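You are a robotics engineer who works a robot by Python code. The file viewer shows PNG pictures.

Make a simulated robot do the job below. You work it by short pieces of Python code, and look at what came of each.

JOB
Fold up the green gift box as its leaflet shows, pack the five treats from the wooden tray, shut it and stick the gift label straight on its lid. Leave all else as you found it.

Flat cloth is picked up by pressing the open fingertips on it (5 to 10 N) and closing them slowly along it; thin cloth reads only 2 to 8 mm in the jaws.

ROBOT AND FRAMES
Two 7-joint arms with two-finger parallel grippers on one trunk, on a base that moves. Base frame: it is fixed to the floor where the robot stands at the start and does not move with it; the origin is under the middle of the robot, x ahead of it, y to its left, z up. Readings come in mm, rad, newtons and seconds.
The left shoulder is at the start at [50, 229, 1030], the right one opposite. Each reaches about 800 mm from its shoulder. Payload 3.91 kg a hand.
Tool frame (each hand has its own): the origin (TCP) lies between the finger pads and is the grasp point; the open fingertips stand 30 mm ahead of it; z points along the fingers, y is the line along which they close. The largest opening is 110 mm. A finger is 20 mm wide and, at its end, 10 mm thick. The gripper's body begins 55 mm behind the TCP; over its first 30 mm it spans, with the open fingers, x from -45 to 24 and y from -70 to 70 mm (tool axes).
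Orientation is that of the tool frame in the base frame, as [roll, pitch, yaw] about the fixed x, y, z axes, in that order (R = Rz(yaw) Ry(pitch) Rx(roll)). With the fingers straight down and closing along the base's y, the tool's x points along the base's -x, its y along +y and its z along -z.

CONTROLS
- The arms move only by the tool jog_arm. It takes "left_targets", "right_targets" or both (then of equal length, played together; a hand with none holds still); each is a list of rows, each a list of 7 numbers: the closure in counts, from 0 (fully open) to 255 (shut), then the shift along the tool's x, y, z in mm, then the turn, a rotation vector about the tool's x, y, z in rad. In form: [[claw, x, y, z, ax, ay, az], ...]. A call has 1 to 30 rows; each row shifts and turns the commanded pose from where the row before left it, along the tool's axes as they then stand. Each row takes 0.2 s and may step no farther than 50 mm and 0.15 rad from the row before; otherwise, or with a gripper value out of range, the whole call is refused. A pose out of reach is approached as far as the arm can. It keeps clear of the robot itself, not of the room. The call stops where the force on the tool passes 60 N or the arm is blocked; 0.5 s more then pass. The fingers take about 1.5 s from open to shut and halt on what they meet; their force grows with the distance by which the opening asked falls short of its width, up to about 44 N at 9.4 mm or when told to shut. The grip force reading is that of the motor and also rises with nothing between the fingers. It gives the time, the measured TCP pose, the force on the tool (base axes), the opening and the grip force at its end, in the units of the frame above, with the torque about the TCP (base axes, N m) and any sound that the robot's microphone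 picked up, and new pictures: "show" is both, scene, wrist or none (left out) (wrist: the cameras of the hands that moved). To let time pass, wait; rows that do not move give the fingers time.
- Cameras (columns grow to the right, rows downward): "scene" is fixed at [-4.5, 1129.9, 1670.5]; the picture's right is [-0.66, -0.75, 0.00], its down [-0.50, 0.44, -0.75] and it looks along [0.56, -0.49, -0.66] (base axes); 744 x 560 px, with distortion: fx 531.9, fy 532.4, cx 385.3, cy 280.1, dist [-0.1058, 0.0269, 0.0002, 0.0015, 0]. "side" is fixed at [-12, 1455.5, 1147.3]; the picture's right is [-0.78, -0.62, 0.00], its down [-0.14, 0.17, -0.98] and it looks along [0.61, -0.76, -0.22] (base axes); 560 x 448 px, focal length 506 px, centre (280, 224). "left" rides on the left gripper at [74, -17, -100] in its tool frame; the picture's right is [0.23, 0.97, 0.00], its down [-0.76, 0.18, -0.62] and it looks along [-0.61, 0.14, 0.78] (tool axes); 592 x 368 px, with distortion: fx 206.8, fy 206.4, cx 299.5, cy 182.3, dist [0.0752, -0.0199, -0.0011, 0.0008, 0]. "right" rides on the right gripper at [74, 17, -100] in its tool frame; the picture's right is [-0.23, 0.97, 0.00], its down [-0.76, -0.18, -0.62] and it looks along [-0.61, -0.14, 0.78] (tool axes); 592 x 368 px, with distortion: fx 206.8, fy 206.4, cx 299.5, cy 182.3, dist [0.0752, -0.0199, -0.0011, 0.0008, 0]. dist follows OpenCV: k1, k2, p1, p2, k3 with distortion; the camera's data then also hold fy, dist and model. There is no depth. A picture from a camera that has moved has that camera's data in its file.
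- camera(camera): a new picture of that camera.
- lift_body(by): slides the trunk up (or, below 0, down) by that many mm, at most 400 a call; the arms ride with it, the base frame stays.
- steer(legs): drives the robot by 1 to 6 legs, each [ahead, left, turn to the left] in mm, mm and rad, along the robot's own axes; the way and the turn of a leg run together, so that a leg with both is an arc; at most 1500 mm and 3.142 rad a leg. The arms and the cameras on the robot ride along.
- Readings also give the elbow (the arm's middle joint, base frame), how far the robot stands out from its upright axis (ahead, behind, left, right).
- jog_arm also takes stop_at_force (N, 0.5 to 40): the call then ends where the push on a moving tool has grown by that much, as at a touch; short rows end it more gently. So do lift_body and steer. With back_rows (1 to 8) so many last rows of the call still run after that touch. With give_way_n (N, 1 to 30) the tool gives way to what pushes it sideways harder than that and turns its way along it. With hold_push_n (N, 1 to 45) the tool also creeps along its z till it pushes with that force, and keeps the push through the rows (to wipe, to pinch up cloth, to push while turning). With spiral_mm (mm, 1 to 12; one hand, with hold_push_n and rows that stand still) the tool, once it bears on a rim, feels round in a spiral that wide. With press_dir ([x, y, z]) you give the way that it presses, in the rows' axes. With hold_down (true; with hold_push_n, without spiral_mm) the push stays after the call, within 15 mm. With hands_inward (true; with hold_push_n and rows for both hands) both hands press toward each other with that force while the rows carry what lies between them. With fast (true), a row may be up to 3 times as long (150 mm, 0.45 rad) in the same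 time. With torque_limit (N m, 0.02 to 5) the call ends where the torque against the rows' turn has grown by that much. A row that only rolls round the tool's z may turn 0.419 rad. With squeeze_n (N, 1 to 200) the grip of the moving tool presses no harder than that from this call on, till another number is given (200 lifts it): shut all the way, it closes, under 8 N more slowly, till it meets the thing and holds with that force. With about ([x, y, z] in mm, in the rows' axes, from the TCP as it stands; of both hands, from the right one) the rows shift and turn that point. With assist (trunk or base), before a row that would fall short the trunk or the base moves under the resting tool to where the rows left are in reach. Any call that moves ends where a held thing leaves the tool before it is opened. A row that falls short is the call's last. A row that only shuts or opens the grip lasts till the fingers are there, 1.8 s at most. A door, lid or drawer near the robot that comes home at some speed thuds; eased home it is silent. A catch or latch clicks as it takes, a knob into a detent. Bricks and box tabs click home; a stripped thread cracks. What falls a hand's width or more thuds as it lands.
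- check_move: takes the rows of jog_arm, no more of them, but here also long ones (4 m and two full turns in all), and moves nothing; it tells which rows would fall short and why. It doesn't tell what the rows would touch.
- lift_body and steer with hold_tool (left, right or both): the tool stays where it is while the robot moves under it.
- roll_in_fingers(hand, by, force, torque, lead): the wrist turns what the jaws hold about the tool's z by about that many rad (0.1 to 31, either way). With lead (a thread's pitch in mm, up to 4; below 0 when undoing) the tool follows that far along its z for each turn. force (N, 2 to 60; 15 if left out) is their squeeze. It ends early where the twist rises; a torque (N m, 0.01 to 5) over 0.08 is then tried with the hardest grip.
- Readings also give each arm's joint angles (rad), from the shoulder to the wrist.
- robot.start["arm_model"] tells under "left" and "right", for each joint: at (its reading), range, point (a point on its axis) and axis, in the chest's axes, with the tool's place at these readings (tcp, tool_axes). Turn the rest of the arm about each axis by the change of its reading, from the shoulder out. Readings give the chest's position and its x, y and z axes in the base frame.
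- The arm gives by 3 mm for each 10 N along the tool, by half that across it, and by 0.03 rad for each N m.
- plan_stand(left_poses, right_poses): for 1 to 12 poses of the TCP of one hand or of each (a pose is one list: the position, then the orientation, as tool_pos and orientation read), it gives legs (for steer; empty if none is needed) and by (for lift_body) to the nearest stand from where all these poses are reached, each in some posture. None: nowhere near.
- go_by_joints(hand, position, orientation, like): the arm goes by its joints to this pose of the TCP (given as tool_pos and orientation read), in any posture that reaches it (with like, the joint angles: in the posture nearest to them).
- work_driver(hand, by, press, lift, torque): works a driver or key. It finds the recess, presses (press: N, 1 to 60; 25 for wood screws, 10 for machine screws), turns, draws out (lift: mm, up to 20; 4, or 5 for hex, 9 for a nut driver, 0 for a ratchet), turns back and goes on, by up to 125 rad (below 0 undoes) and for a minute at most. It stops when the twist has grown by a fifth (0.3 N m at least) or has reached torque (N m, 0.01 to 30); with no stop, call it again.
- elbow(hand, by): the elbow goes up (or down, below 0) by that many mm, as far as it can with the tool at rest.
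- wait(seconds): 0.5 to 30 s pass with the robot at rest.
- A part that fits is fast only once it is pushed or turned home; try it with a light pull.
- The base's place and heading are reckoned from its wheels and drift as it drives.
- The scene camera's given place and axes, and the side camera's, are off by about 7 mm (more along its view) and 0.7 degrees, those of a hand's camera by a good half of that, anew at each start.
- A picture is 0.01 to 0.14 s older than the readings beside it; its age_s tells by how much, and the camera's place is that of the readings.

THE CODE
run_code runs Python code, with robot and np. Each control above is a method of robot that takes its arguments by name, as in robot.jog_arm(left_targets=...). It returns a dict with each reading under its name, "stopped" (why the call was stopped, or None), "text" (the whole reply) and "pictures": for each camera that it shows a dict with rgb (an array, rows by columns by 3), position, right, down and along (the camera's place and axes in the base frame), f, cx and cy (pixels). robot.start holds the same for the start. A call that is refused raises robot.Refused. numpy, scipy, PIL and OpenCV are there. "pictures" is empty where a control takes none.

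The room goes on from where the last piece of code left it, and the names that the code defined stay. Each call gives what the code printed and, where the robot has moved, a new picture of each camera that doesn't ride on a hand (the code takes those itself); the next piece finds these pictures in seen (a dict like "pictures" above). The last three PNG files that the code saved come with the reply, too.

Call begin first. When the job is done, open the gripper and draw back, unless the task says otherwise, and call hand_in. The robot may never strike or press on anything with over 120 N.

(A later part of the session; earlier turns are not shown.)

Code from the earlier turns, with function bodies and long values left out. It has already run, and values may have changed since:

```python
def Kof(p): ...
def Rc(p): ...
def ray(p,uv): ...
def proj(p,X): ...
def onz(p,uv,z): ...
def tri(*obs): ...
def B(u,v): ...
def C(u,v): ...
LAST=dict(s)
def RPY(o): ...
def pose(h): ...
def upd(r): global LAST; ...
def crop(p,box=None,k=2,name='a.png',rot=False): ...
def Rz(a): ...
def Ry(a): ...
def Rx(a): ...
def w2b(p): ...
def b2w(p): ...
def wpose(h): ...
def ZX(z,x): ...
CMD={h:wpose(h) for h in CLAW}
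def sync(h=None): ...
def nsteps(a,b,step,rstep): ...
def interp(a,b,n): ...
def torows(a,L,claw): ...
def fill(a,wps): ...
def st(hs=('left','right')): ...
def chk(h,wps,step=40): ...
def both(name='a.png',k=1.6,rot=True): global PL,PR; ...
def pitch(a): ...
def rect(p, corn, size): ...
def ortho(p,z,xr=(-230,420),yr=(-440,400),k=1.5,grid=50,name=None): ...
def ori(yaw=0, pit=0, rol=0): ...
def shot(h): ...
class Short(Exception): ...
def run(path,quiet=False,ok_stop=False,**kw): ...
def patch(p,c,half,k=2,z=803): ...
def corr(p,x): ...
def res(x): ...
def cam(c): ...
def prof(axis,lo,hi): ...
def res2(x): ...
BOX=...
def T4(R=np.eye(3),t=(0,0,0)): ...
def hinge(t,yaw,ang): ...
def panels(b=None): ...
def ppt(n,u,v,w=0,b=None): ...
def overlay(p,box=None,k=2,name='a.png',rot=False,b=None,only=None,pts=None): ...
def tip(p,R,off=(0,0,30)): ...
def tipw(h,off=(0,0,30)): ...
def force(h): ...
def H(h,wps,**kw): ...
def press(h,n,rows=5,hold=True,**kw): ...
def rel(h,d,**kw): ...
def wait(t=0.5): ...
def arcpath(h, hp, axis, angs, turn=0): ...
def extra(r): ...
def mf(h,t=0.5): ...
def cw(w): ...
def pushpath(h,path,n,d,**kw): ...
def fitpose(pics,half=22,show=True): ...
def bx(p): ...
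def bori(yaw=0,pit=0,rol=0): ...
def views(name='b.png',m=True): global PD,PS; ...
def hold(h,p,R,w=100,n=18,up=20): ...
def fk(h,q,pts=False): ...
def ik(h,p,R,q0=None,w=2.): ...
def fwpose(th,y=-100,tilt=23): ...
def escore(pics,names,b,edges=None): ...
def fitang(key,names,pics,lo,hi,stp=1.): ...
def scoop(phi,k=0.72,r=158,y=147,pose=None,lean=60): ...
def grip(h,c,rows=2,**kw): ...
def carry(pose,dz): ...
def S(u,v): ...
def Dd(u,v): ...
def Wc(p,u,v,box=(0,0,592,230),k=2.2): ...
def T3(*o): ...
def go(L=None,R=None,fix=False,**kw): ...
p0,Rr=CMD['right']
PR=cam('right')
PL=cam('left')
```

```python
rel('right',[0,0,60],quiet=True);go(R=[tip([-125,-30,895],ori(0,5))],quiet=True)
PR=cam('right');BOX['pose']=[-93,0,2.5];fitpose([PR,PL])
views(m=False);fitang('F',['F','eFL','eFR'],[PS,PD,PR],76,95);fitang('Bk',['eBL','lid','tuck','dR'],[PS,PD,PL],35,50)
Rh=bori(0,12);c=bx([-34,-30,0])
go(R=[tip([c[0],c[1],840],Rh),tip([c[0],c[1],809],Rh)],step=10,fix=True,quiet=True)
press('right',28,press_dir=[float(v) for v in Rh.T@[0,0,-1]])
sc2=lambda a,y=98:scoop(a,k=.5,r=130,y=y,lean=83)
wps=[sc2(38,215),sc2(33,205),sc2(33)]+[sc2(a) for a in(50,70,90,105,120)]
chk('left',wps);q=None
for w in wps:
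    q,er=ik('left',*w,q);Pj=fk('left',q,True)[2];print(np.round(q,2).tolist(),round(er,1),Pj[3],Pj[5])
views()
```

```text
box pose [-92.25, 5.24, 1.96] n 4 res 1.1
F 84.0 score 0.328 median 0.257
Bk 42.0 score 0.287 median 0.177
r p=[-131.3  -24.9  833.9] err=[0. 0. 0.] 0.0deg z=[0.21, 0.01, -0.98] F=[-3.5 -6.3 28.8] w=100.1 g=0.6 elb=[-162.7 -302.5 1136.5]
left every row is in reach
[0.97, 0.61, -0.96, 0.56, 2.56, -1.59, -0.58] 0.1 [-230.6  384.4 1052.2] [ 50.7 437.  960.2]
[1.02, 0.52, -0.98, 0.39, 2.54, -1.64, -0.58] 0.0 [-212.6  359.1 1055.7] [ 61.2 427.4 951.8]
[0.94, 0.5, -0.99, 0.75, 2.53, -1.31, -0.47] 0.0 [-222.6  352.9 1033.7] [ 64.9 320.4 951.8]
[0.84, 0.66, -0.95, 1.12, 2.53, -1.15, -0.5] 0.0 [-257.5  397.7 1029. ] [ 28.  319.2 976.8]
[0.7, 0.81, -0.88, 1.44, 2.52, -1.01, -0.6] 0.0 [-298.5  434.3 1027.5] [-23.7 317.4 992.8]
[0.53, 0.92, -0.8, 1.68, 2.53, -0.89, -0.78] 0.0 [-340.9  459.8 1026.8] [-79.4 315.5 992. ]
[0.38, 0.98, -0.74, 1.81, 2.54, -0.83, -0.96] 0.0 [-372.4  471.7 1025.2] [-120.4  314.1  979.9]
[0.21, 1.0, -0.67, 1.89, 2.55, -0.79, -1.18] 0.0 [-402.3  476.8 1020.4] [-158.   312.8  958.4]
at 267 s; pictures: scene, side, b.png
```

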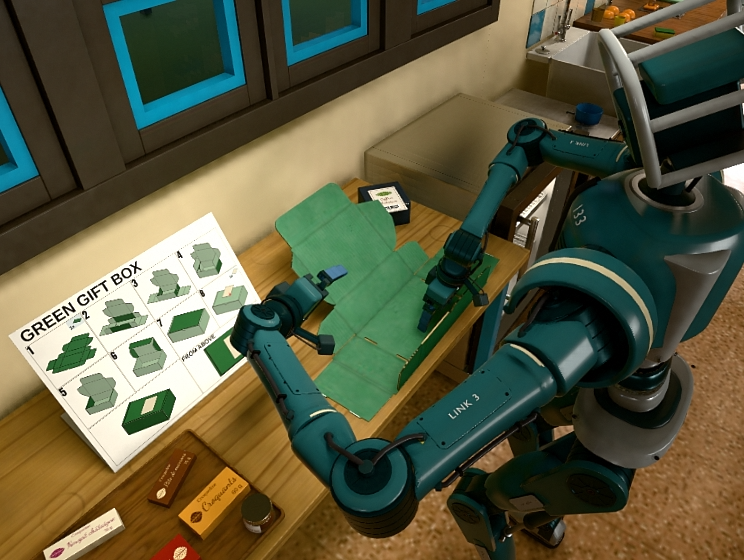

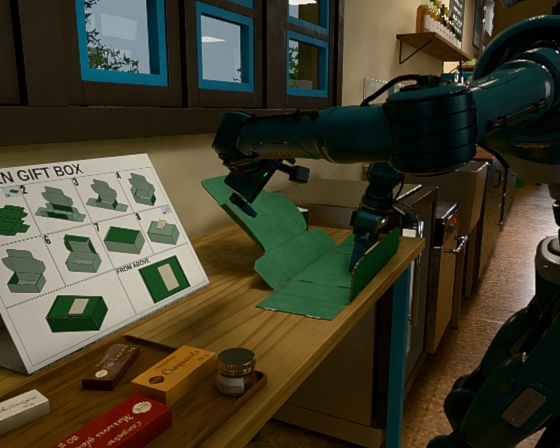

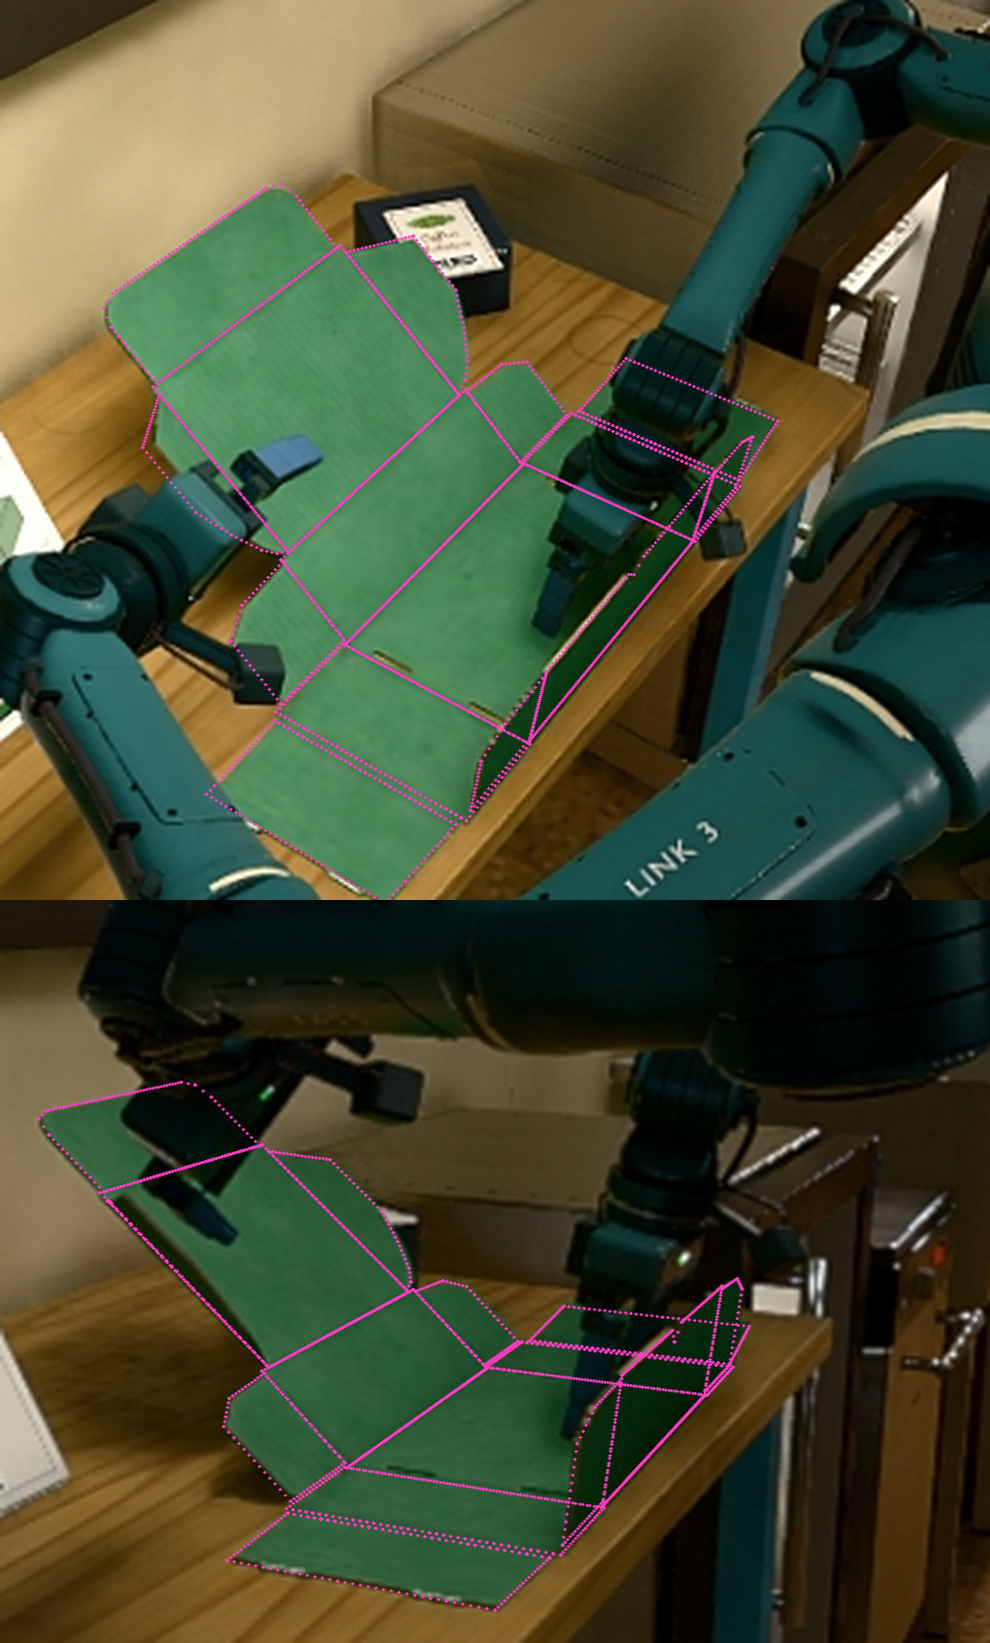

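```python
go(L=[sc2(42,190),sc2(33,175)],step=20,quiet=True);go(L=[sc2(33)],step=12)
for a0,a1 in((33,55),(55,75),(75,95)):
    run({'left':[sc2(a) for a in np.linspace(a0,a1,9)]},quiet=True);print(a1,mf('left'),wpose('left')[0]-CMD['left'][0],force('right'))
BOX['Bk']=95;BOX['lid']=8;BOX['dL']=40
PL=cam('left');overlay(PL,(0,0,592,230),2.2,'a.png',True);views()
```

```text
l p=[ 79.4 132.2 930.6] err=[2.4 0.  1.3] 0.2deg z=[0.06, -0.99, -0.12] F=[ 0.1 -0.   0.8] w=110.1 g=0.0 elb=[-221.7  345.  1025.7]
55 [ 0.7 -0.2 -0.1] [ 1.3 -0.9  0.2] [-2.8 -6.3 27.9]
75 [ 0.6  0.5 -0.1] [ 3.5 -1.1 -0.7] [-2.2 -6.4 27.3]
95 [ 1.4 -0.5  1. ] [ 1.8 -0.2  0.8] [-1.9 -6.2 27.4]
at 279 s; pictures: scene, side, a.png, b.png
```

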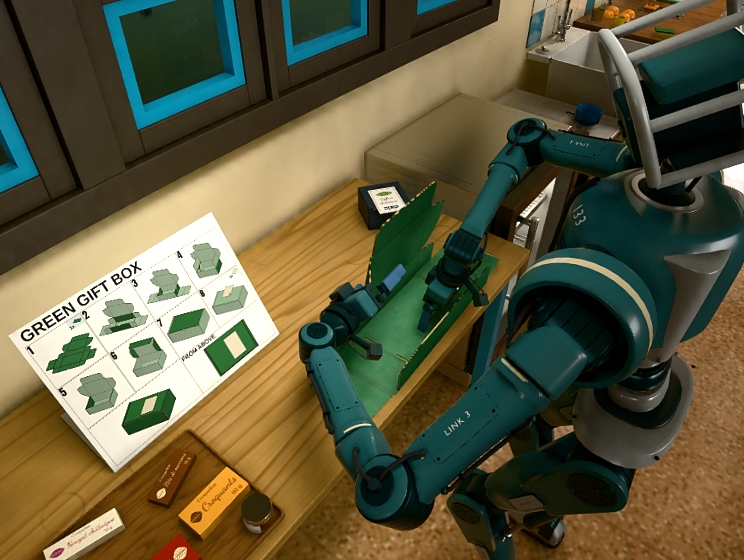

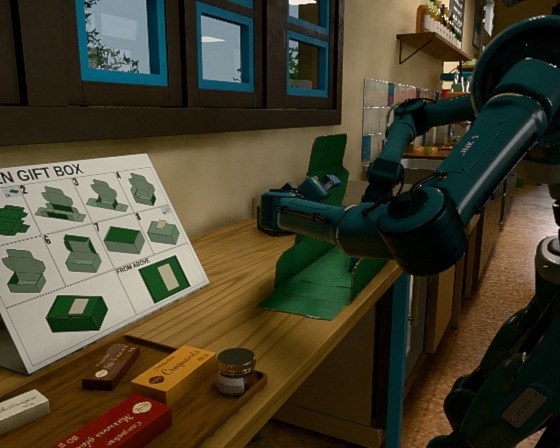

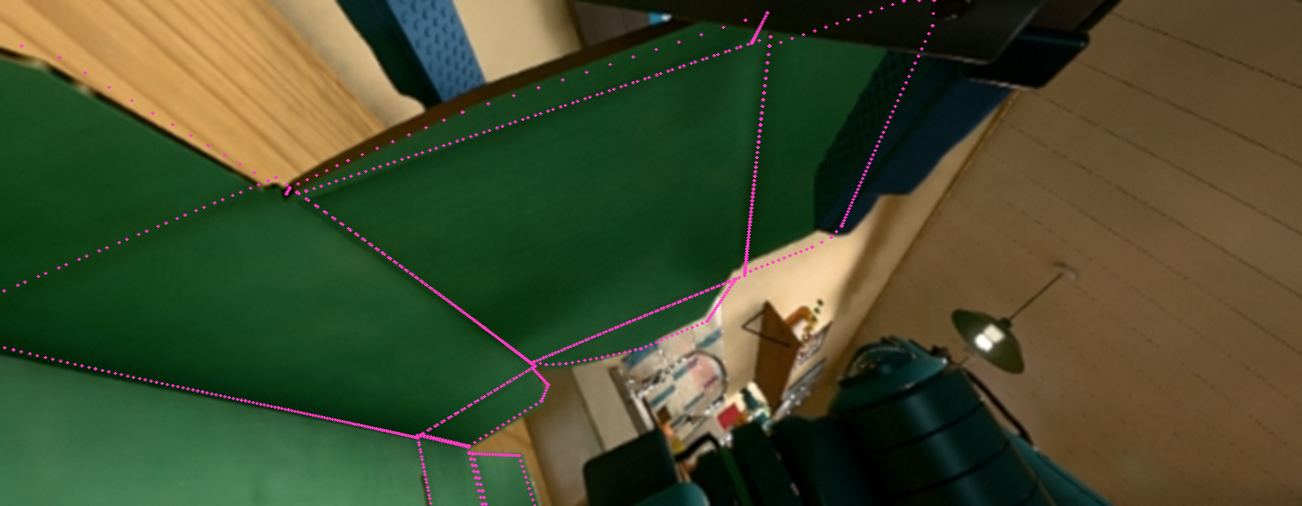

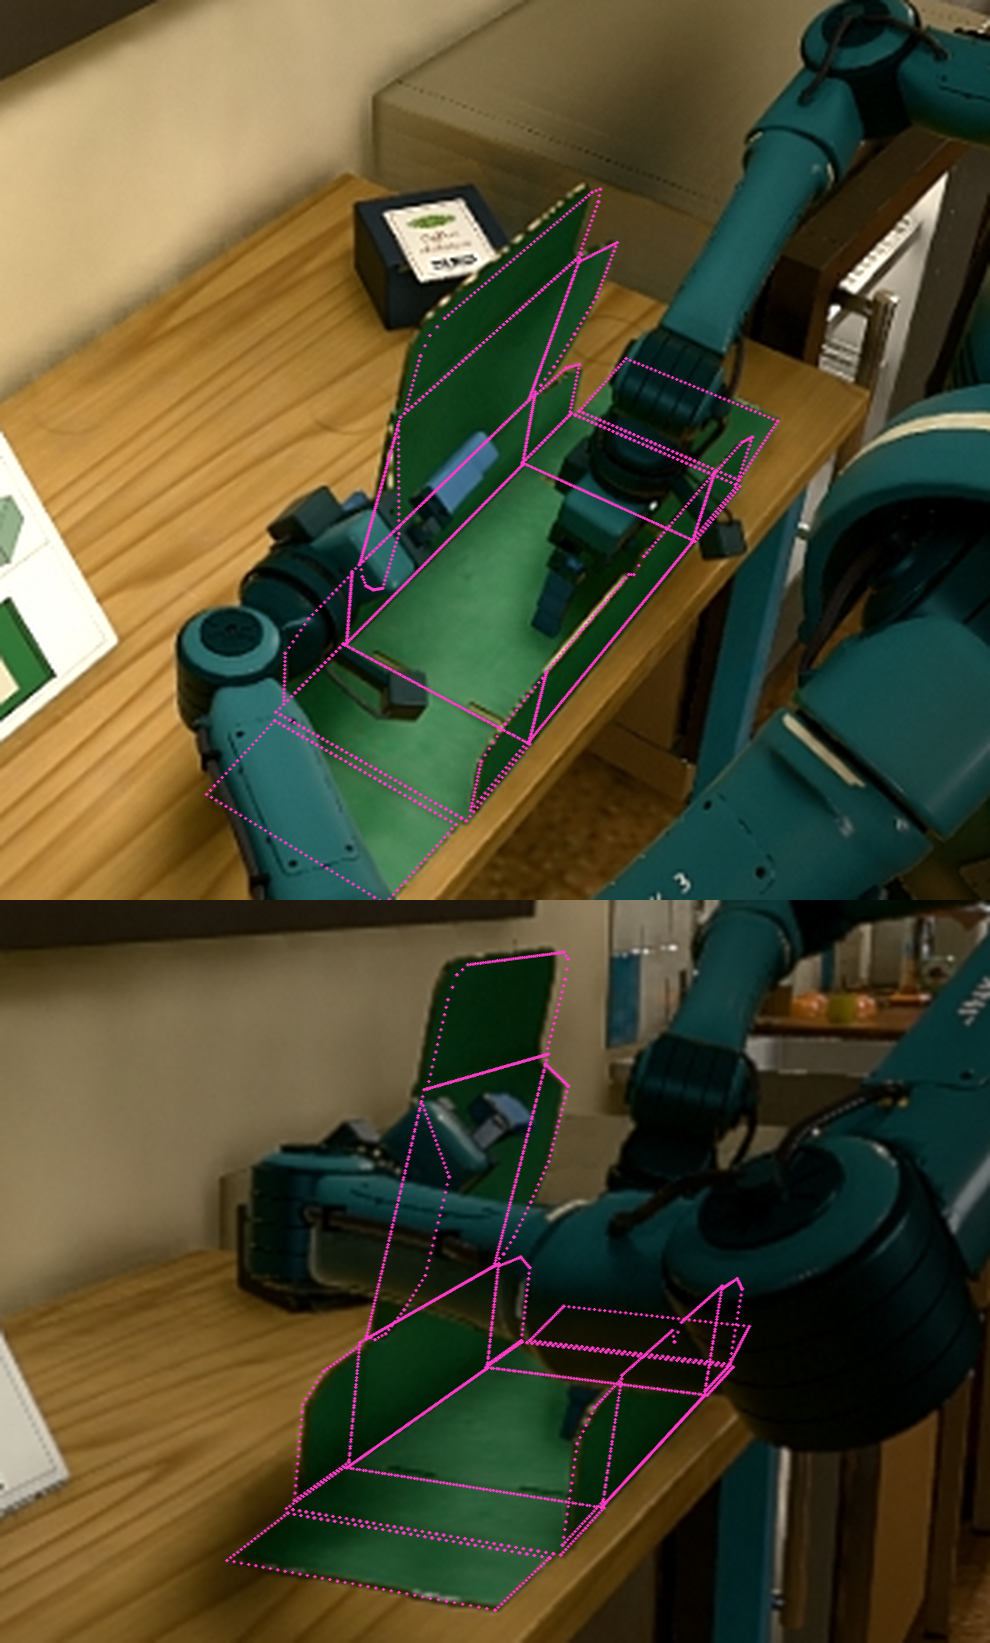

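```python
for a0,a1 in((95,107),(107,116)):
    run({'left':[sc2(a) for a in np.linspace(a0,a1,7)]},quiet=True);print(a1,mf('left'),wpose('left')[0]-CMD['left'][0],force('right'))
BOX['Bk']=117;BOX['lid']=4;views('a.png')
run({'left':[sc2(a) for a in np.linspace(116,74,14)]},quiet=True);print(mf('left'))
BOX['lid']=0;PL=cam('left');views(m=False);fitang('Bk',['eBL','lid','tuck','dR'],[PS,PD,PL],75,98);fitang('lid',['lid','tuck','dR'],[PS,PD,PL],-10,10);views()
```

```text
107 [1.3 0.5 1.6] [ 2.6 -0.5  2. ] [-2.9 -5.5 27.5]
116 [6.  0.1 1.9] [ 3.2 -1.   2.3] [-2.7 -6.5 29.4]
[-0.1 -0.2  0.1]
Bk 84.0 score 0.277 median 0.143
lid 0.0 score 0.272 median 0.136
at 288 s; pictures: scene, side, a.png, b.png
```

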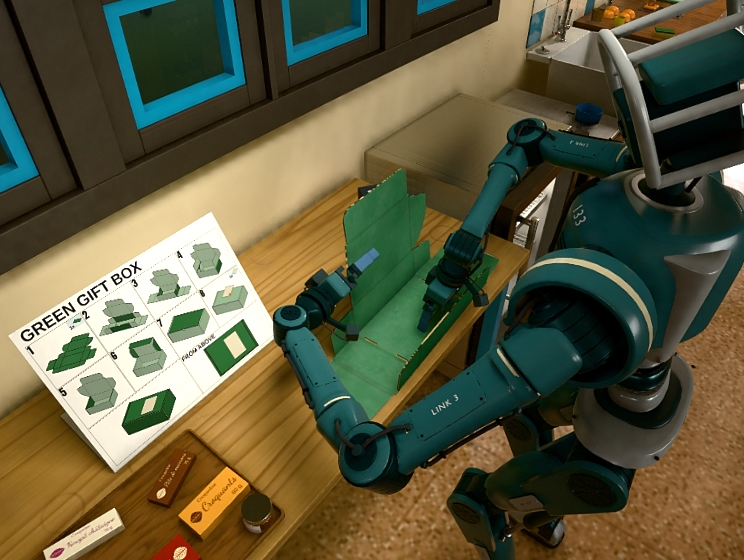

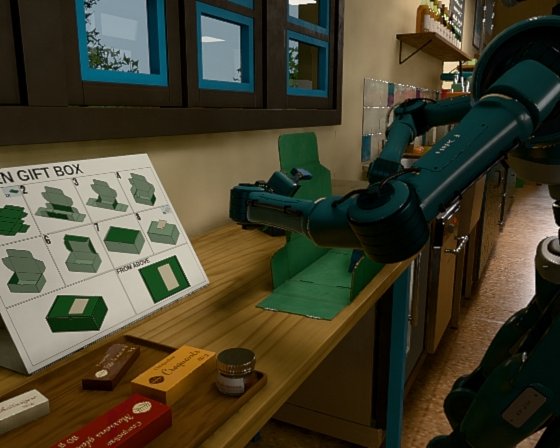

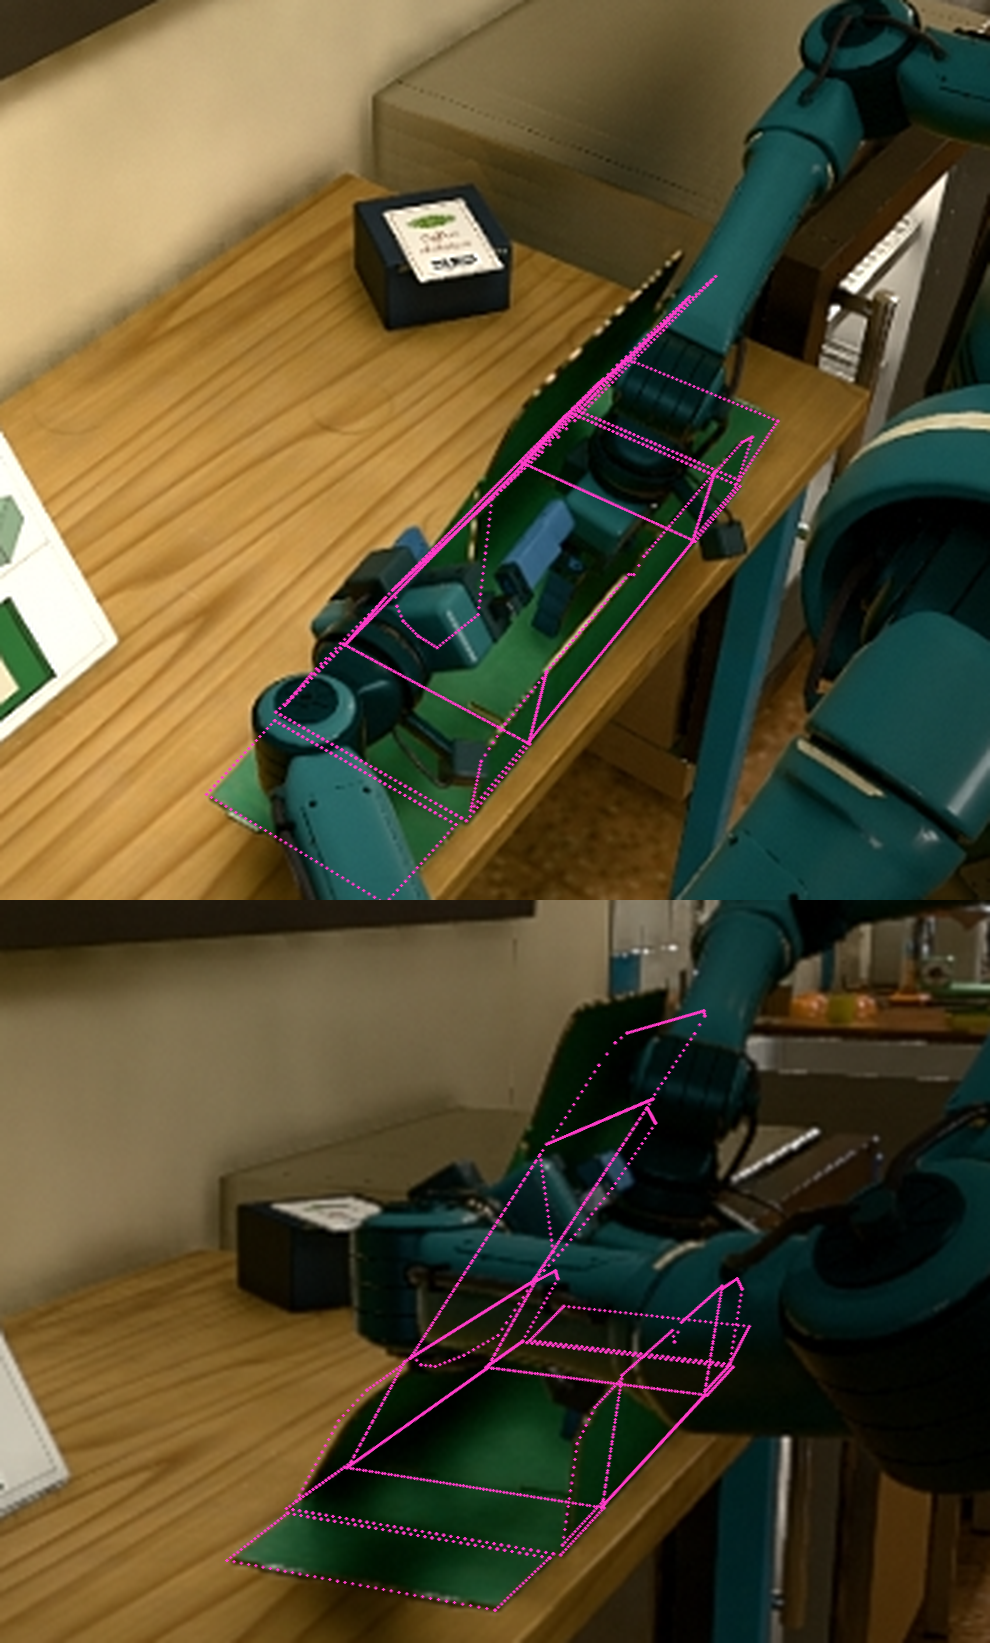

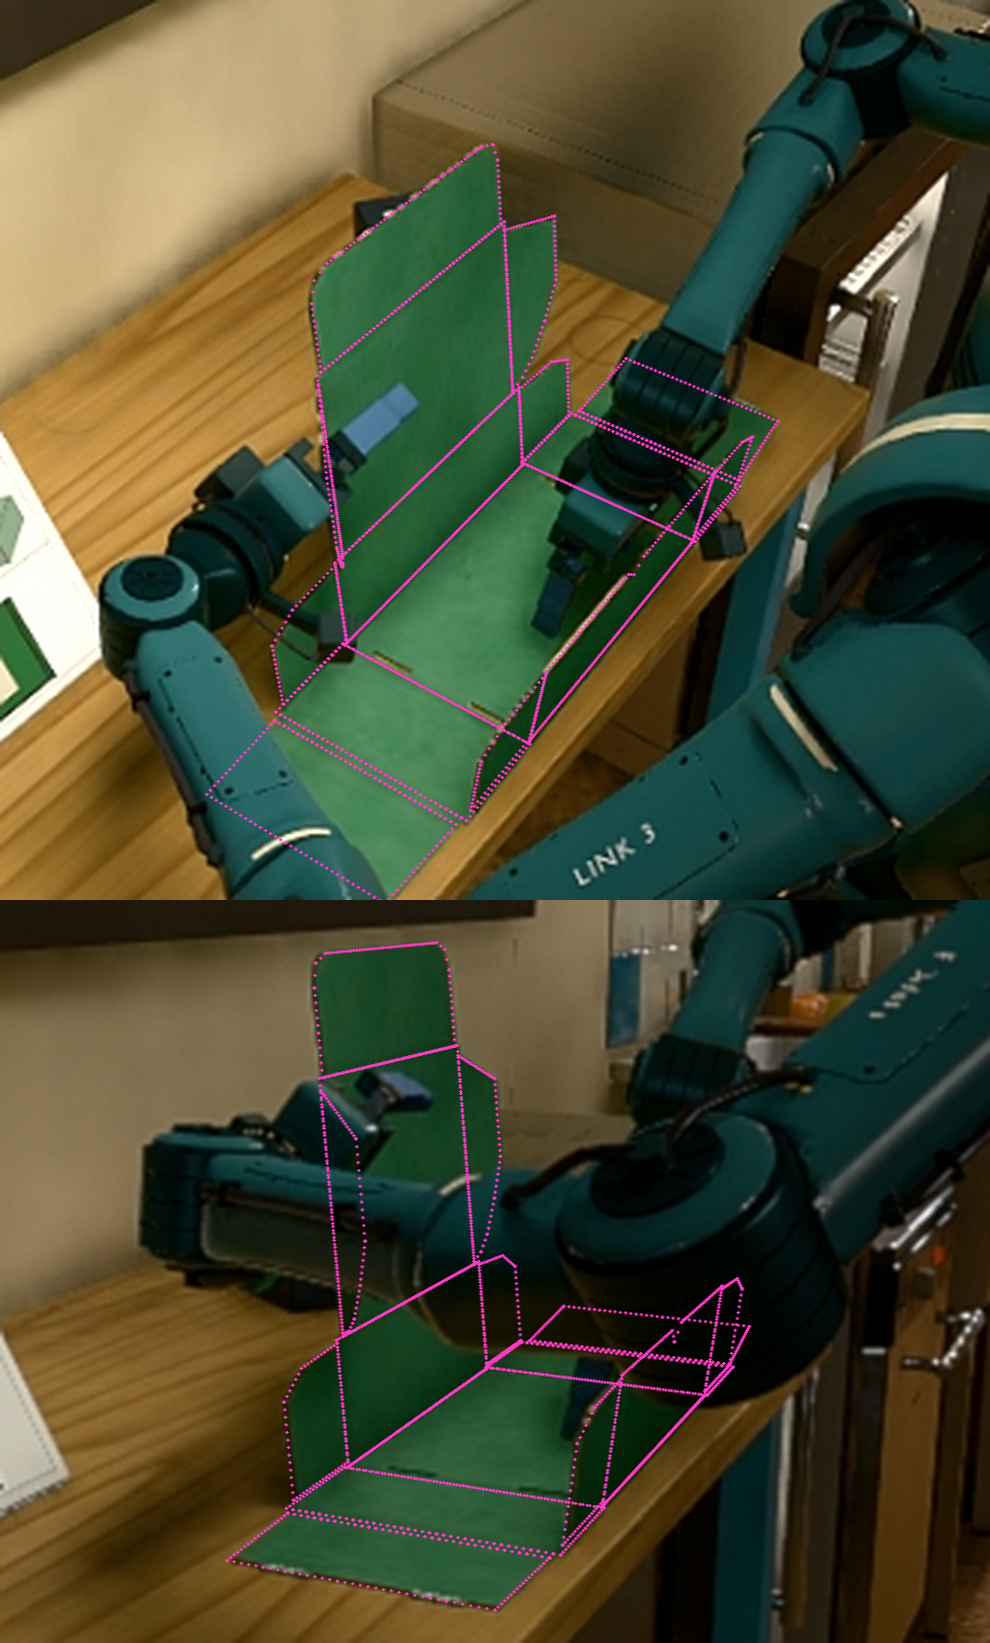

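```python
run({'left':[sc2(a) for a in list(np.linspace(74,112,14))+[114,116,117.2,118.2,118.2]]},quiet=True);print(mf('left'),wpose('left')[0]-CMD['left'][0],force('right'))
run({'left':[sc2(a) for a in np.linspace(118,76,14)]},quiet=True)
go(L=[sc2(76,200)],step=20,quiet=True);go(L=[([-90,300,1000],ori(0,0,-45))],quiet=True)
PL=cam('left');PR=cam('right');fitpose([PL,PR]);views(m=False);fitang('Bk',['eBL','lid','tuck','dR'],[PS,PD,PL],75,98,.5);fitang('lid',['lid','tuck','dR'],[PS,PD,PL],-10,10);fitang('dL',['dL'],[PS,PD,PL],20,60);fitang('F',['F','eFL','eFR'],[PS,PD,PL],76,95);views();overlay(PL,(0,0,592,230),2.2,'a.png',True);
```

```text
[7.4 0.8 3.3] [ 5.4 -1.7  2.1] [-2.7 -6.  28.6]
box pose [-93.67, 4.08, 2.24] n 2 res 0.5
Bk 91.5 score 0.303 median 0.15
lid 0.0 score 0.28 median 0.16
dL 39.0 score 0.444 median 0.259
F 87.0 score 0.268 median 0.234
at 299 s; pictures: scene, side, b.png, a.png
```

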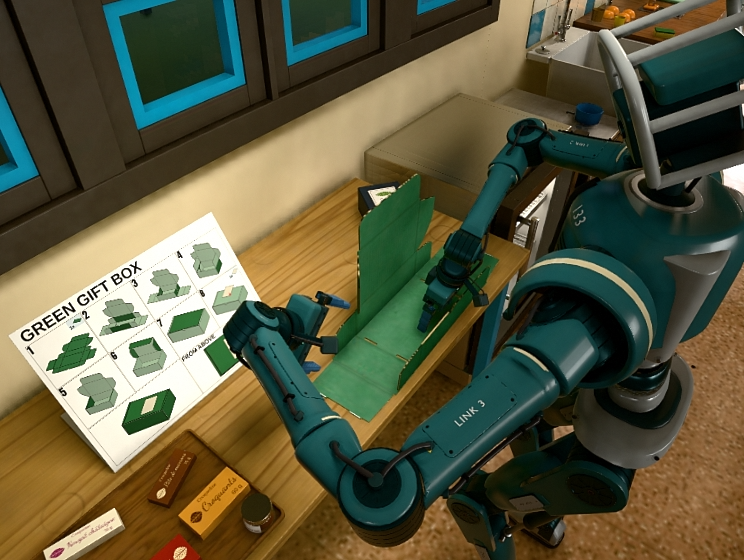

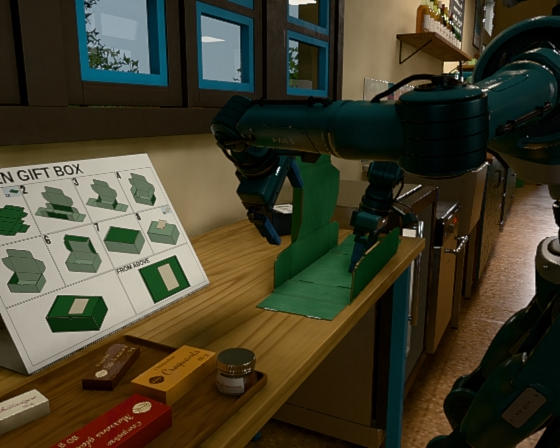

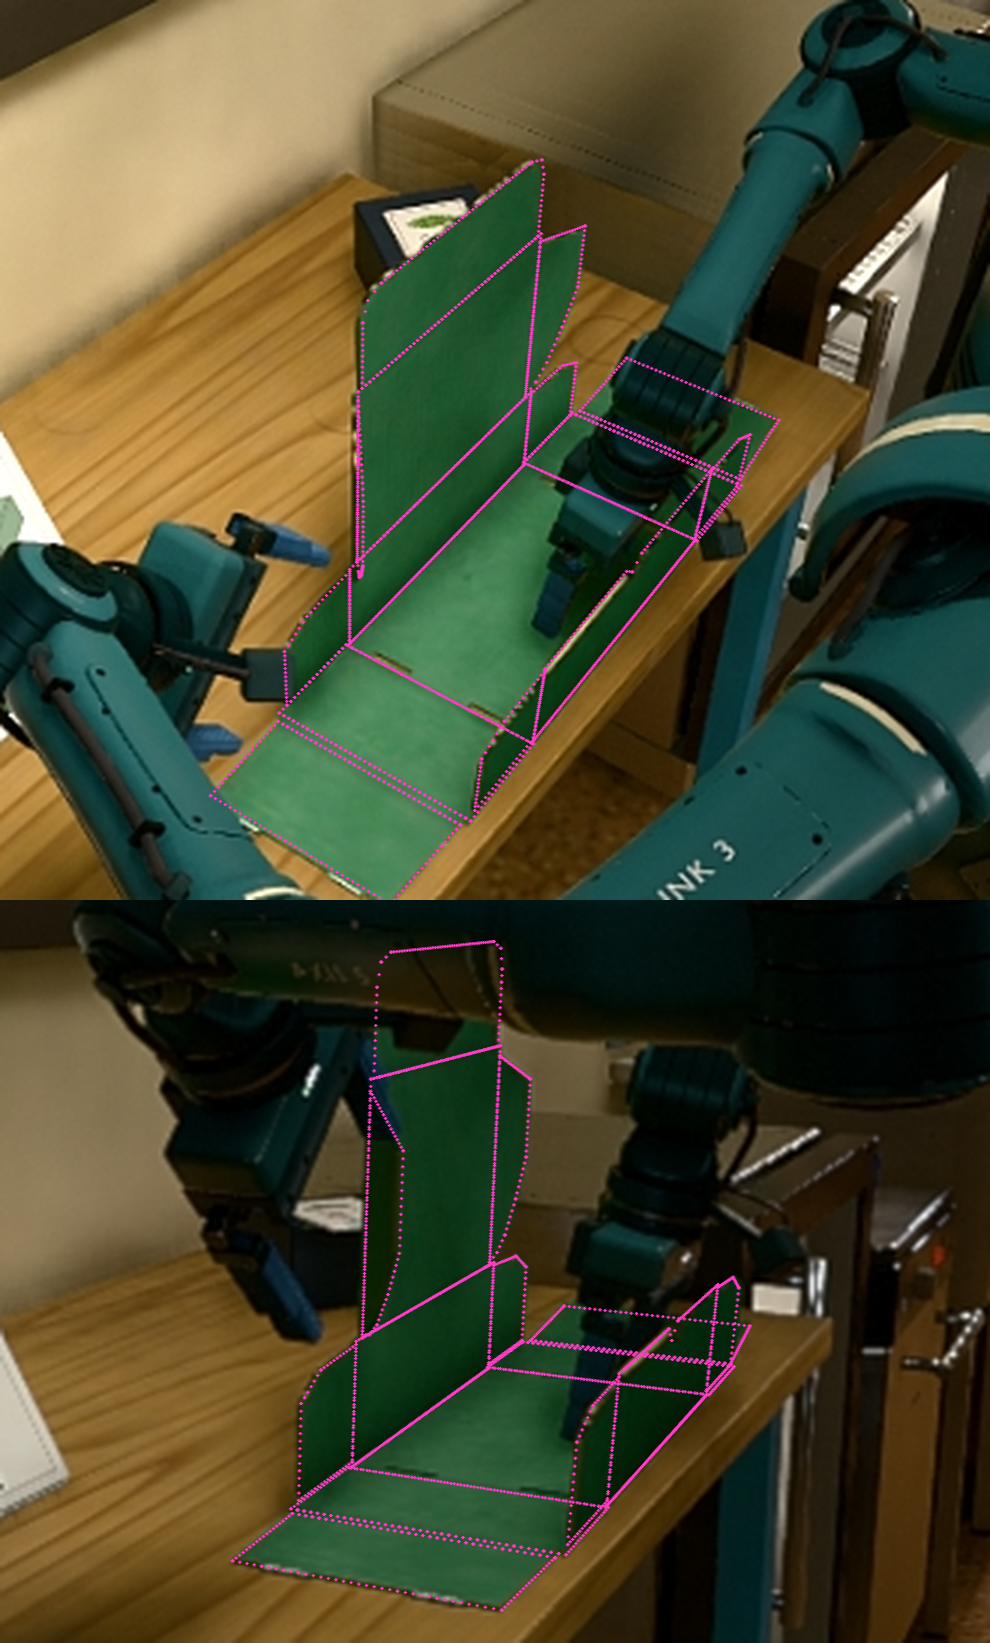

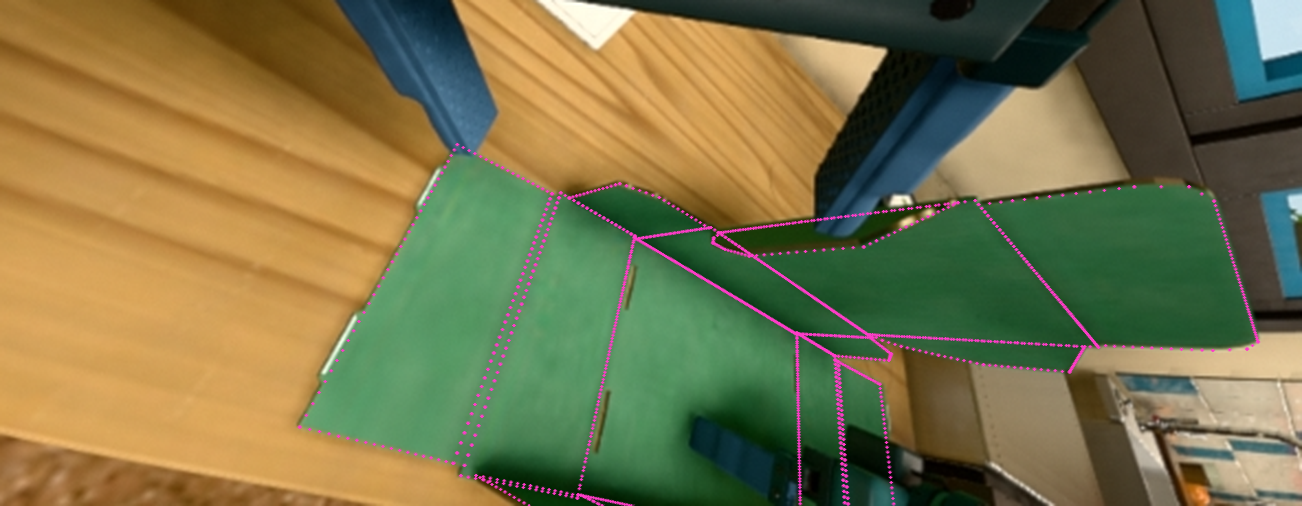

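```python
def onpanel(n,u,v,d,xd,b=None,w=0,**ang):
    T=panels({**(b or BOX),**ang})[n][0];R=T[:3,:3]
    return ((T@[u,v,w,1])[:3],ZX(R@np.array(d,float),R@np.array(xd,float)))
fl=lambda a,back=0:onpanel('dL',48+back*.707,-105-back*.707,(-1,1,0),(1,1,0),dL=a)
wps=[fl(39,90),fl(39),fl(15),fl(-10),fl(-33)]
chk('left',wps);q=None
for w in wps:
    q,er=ik('left',*w,q);Pj=fk('left',q,True)[2];print(w[0],np.round(q,2).tolist(),round(er,1),Pj[3],Pj[5])
```

```text
left every row is in reach
[ -99.6  202.  1047. ] [0.74, 1.38, -0.72, 2.33, 1.43, -0.88, 0.05] 0.0 [-394.3  522.8 1147. ] [-191.7  302.9 1179.1]
[-56.  154.3 984.4] [0.73, 1.08, -0.86, 2.18, 1.13, -0.92, 0.12] 0.0 [-337.   486.  1078.5] [-148.1  255.2 1116.5]
[-38.6 164.  984.9] [0.75, 0.98, -0.76, 1.9, 1.62, -1.09, -0.63] 0.0 [-318.2  470.5 1065.2] [ -82.   292.2 1118.3]
[-17.9 165.7 985.5] [0.9, 0.79, -0.78, 1.55, 1.8, -1.46, -1.15] 0.0 [-266.7  430.1 1058.7] [  -3.4  298.7 1120.4]
[  0.2 159.4 985.9] [1.08, 0.58, -0.87, 1.18, 1.82, -1.78, -1.54] 0.0 [-213.4  377.1 1073.9] [  65.2  274.8 1122.2]
at 299 s; pictures: scene, side
```

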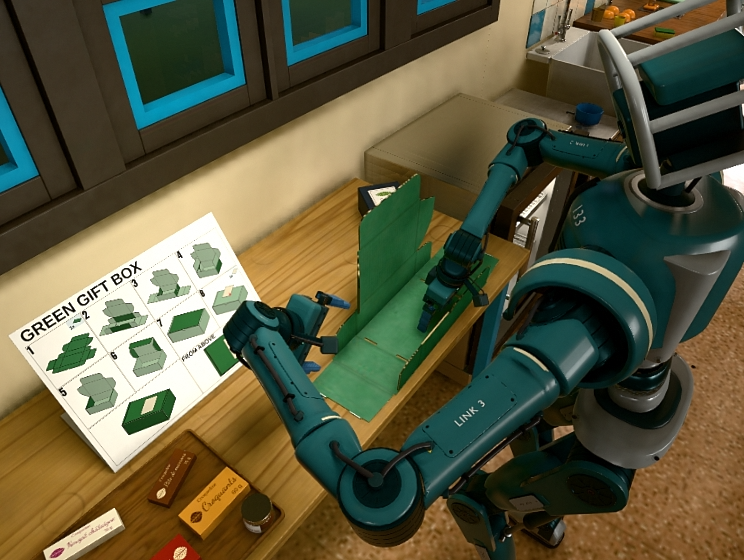

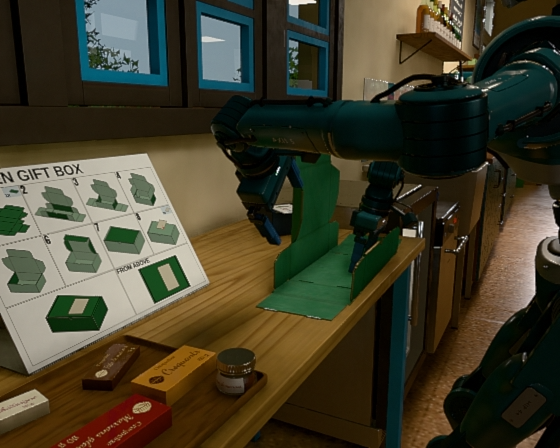

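```python
go(L=[fl(39,90)],cl=cw(30),quiet=True);go(L=[fl(39,55)],fix=True,quiet=True)
PL=cam('left');overlay(PL,(0,0,592,230),2.2,'a.png',True);
go(L=[fl(39)],step=10)
PL=cam('left');overlay(PL,(0,0,592,230),2.2,'c.png',True);
```

```text
l p=[-57.6 153.  985.8] err=[-1.5 -1.2  1.4] 0.4deg z=[0.48, -0.54, -0.69] F=[ 0.  -0.4  1.1] w=30.0 g=0.1 elb=[-331.2  487.2 1084.9]
at 304 s; pictures: scene, side, a.png, c.png
```

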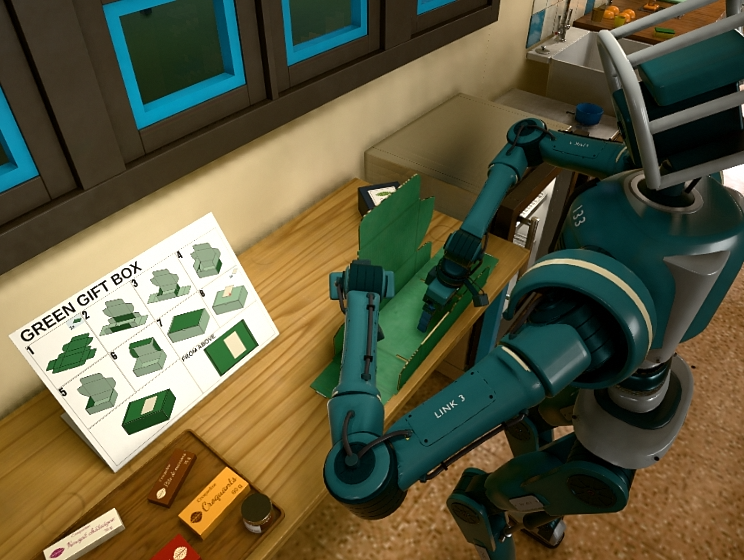

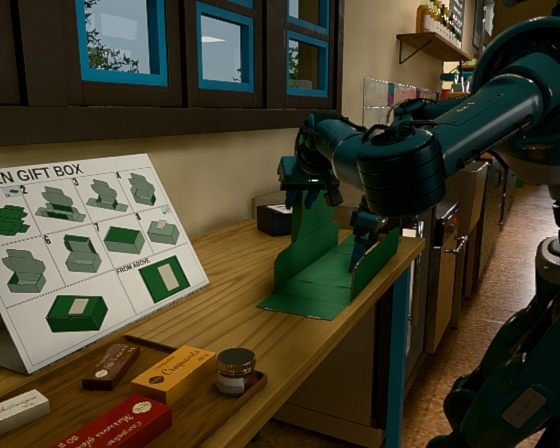

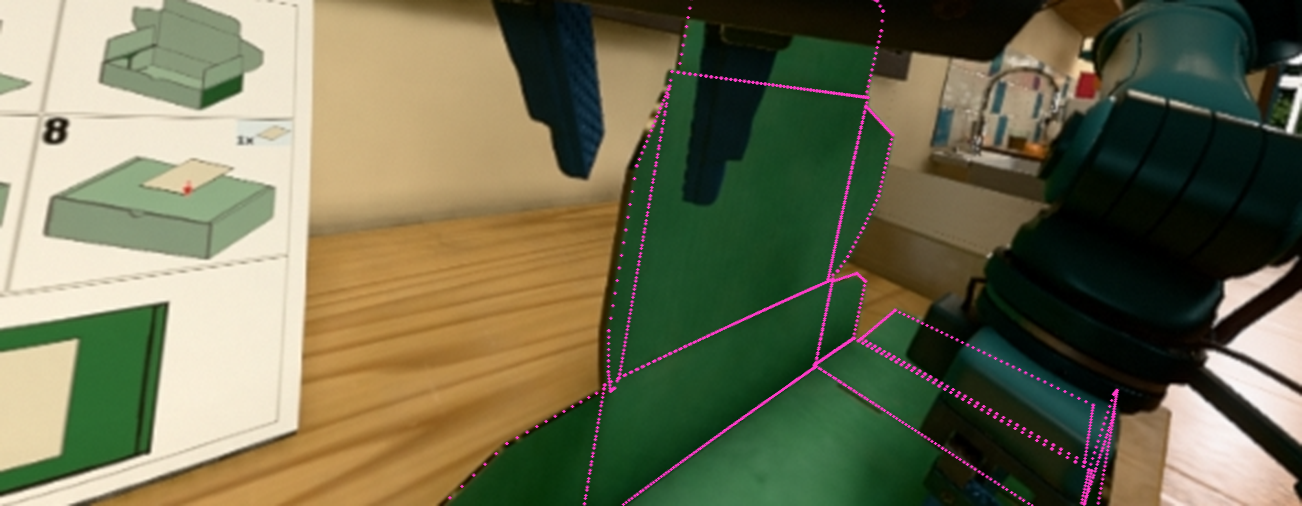

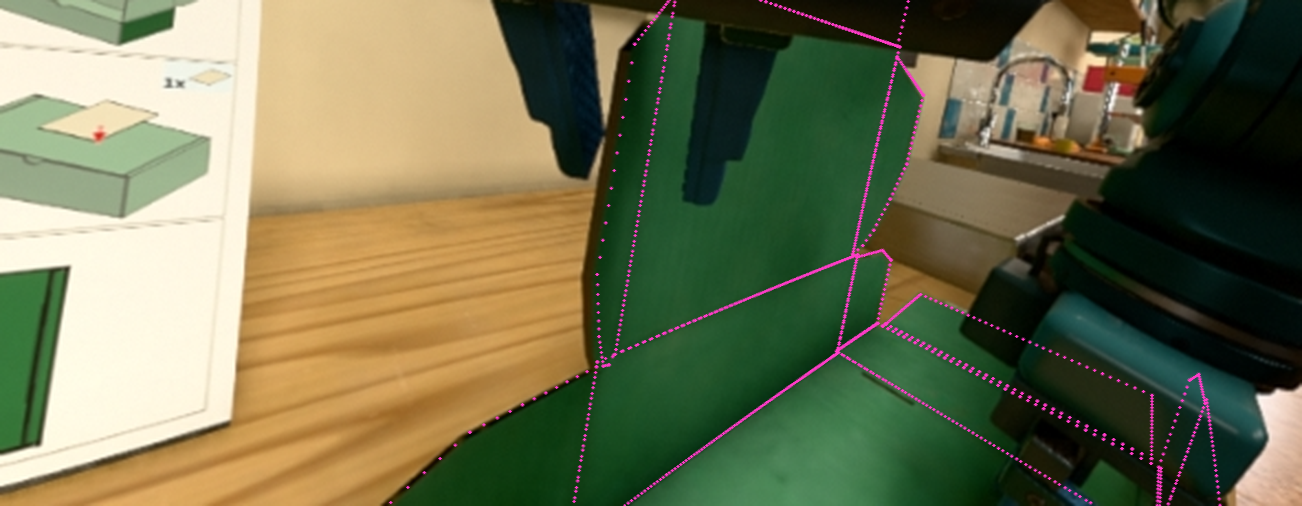

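```python
fl=lambda a,back=0:onpanel('dL',48+back*.707,-105-back*.707,(-1,1,0),(1,1,0),w=-1.5,dL=a)
go(L=[fl(39)],quiet=True);grip('left',255,2,squeeze_n=15)
for a0,a1 in((39,15),(15,-10),(-10,-31)):
    run({'left':[fl(a) for a in np.linspace(a0,a1,8)]},quiet=True);print(a1,mf('left'),LAST['left_torque'],LAST['left_width'])
run({'left':[fl(a) for a in np.linspace(-31,-2,8)]},quiet=True)
grip('left',cw(30),2,squeeze_n=200)
go(L=[fl(0,70)],step=15,quiet=True)
PL=cam('left');views(m=False);fitang('Bk',['eBL','lid','tuck','dR'],[PS,PD,PL],85,98,.5);fitang('dL',['dL'],[PS,PD,PL],-15,25);views();overlay(PL,(0,0,592,230),2.2,'a.png',True);
```

```text
l p=[-54.5 156.  985.9] err=[0.4 0.7 1.4] 0.6deg z=[0.49, -0.53, -0.69] F=[ 0.9  2.1 -0.4] w=2.7 g=16.8 elb=[-337.2  488.5 1086.2]
15 [-0.6  0.9  2.9] [0.05, 0.04, 0.04] 2.7
-10 [-0.1 -0.6  1.1] [-0.01, 0.08, 0.03] 2.7
-31 [0.1 2.1 2.4] [-0.01, 0.09, 0.04] 2.7
l p=[-23.2 166.4 986.1] err=[-0.2  0.2  0.8] 0.3deg z=[0.02, -0.71, -0.71] F=[-0.3 -0.7 -0.3] w=30.7 g=0.2 elb=[-279.9  454.  1071.7]
Bk 90.5 score 0.236 median 0.178
dL -2.0 score 0.393 median 0.201
at 318 s; pictures: scene, side, b.png, a.png
```

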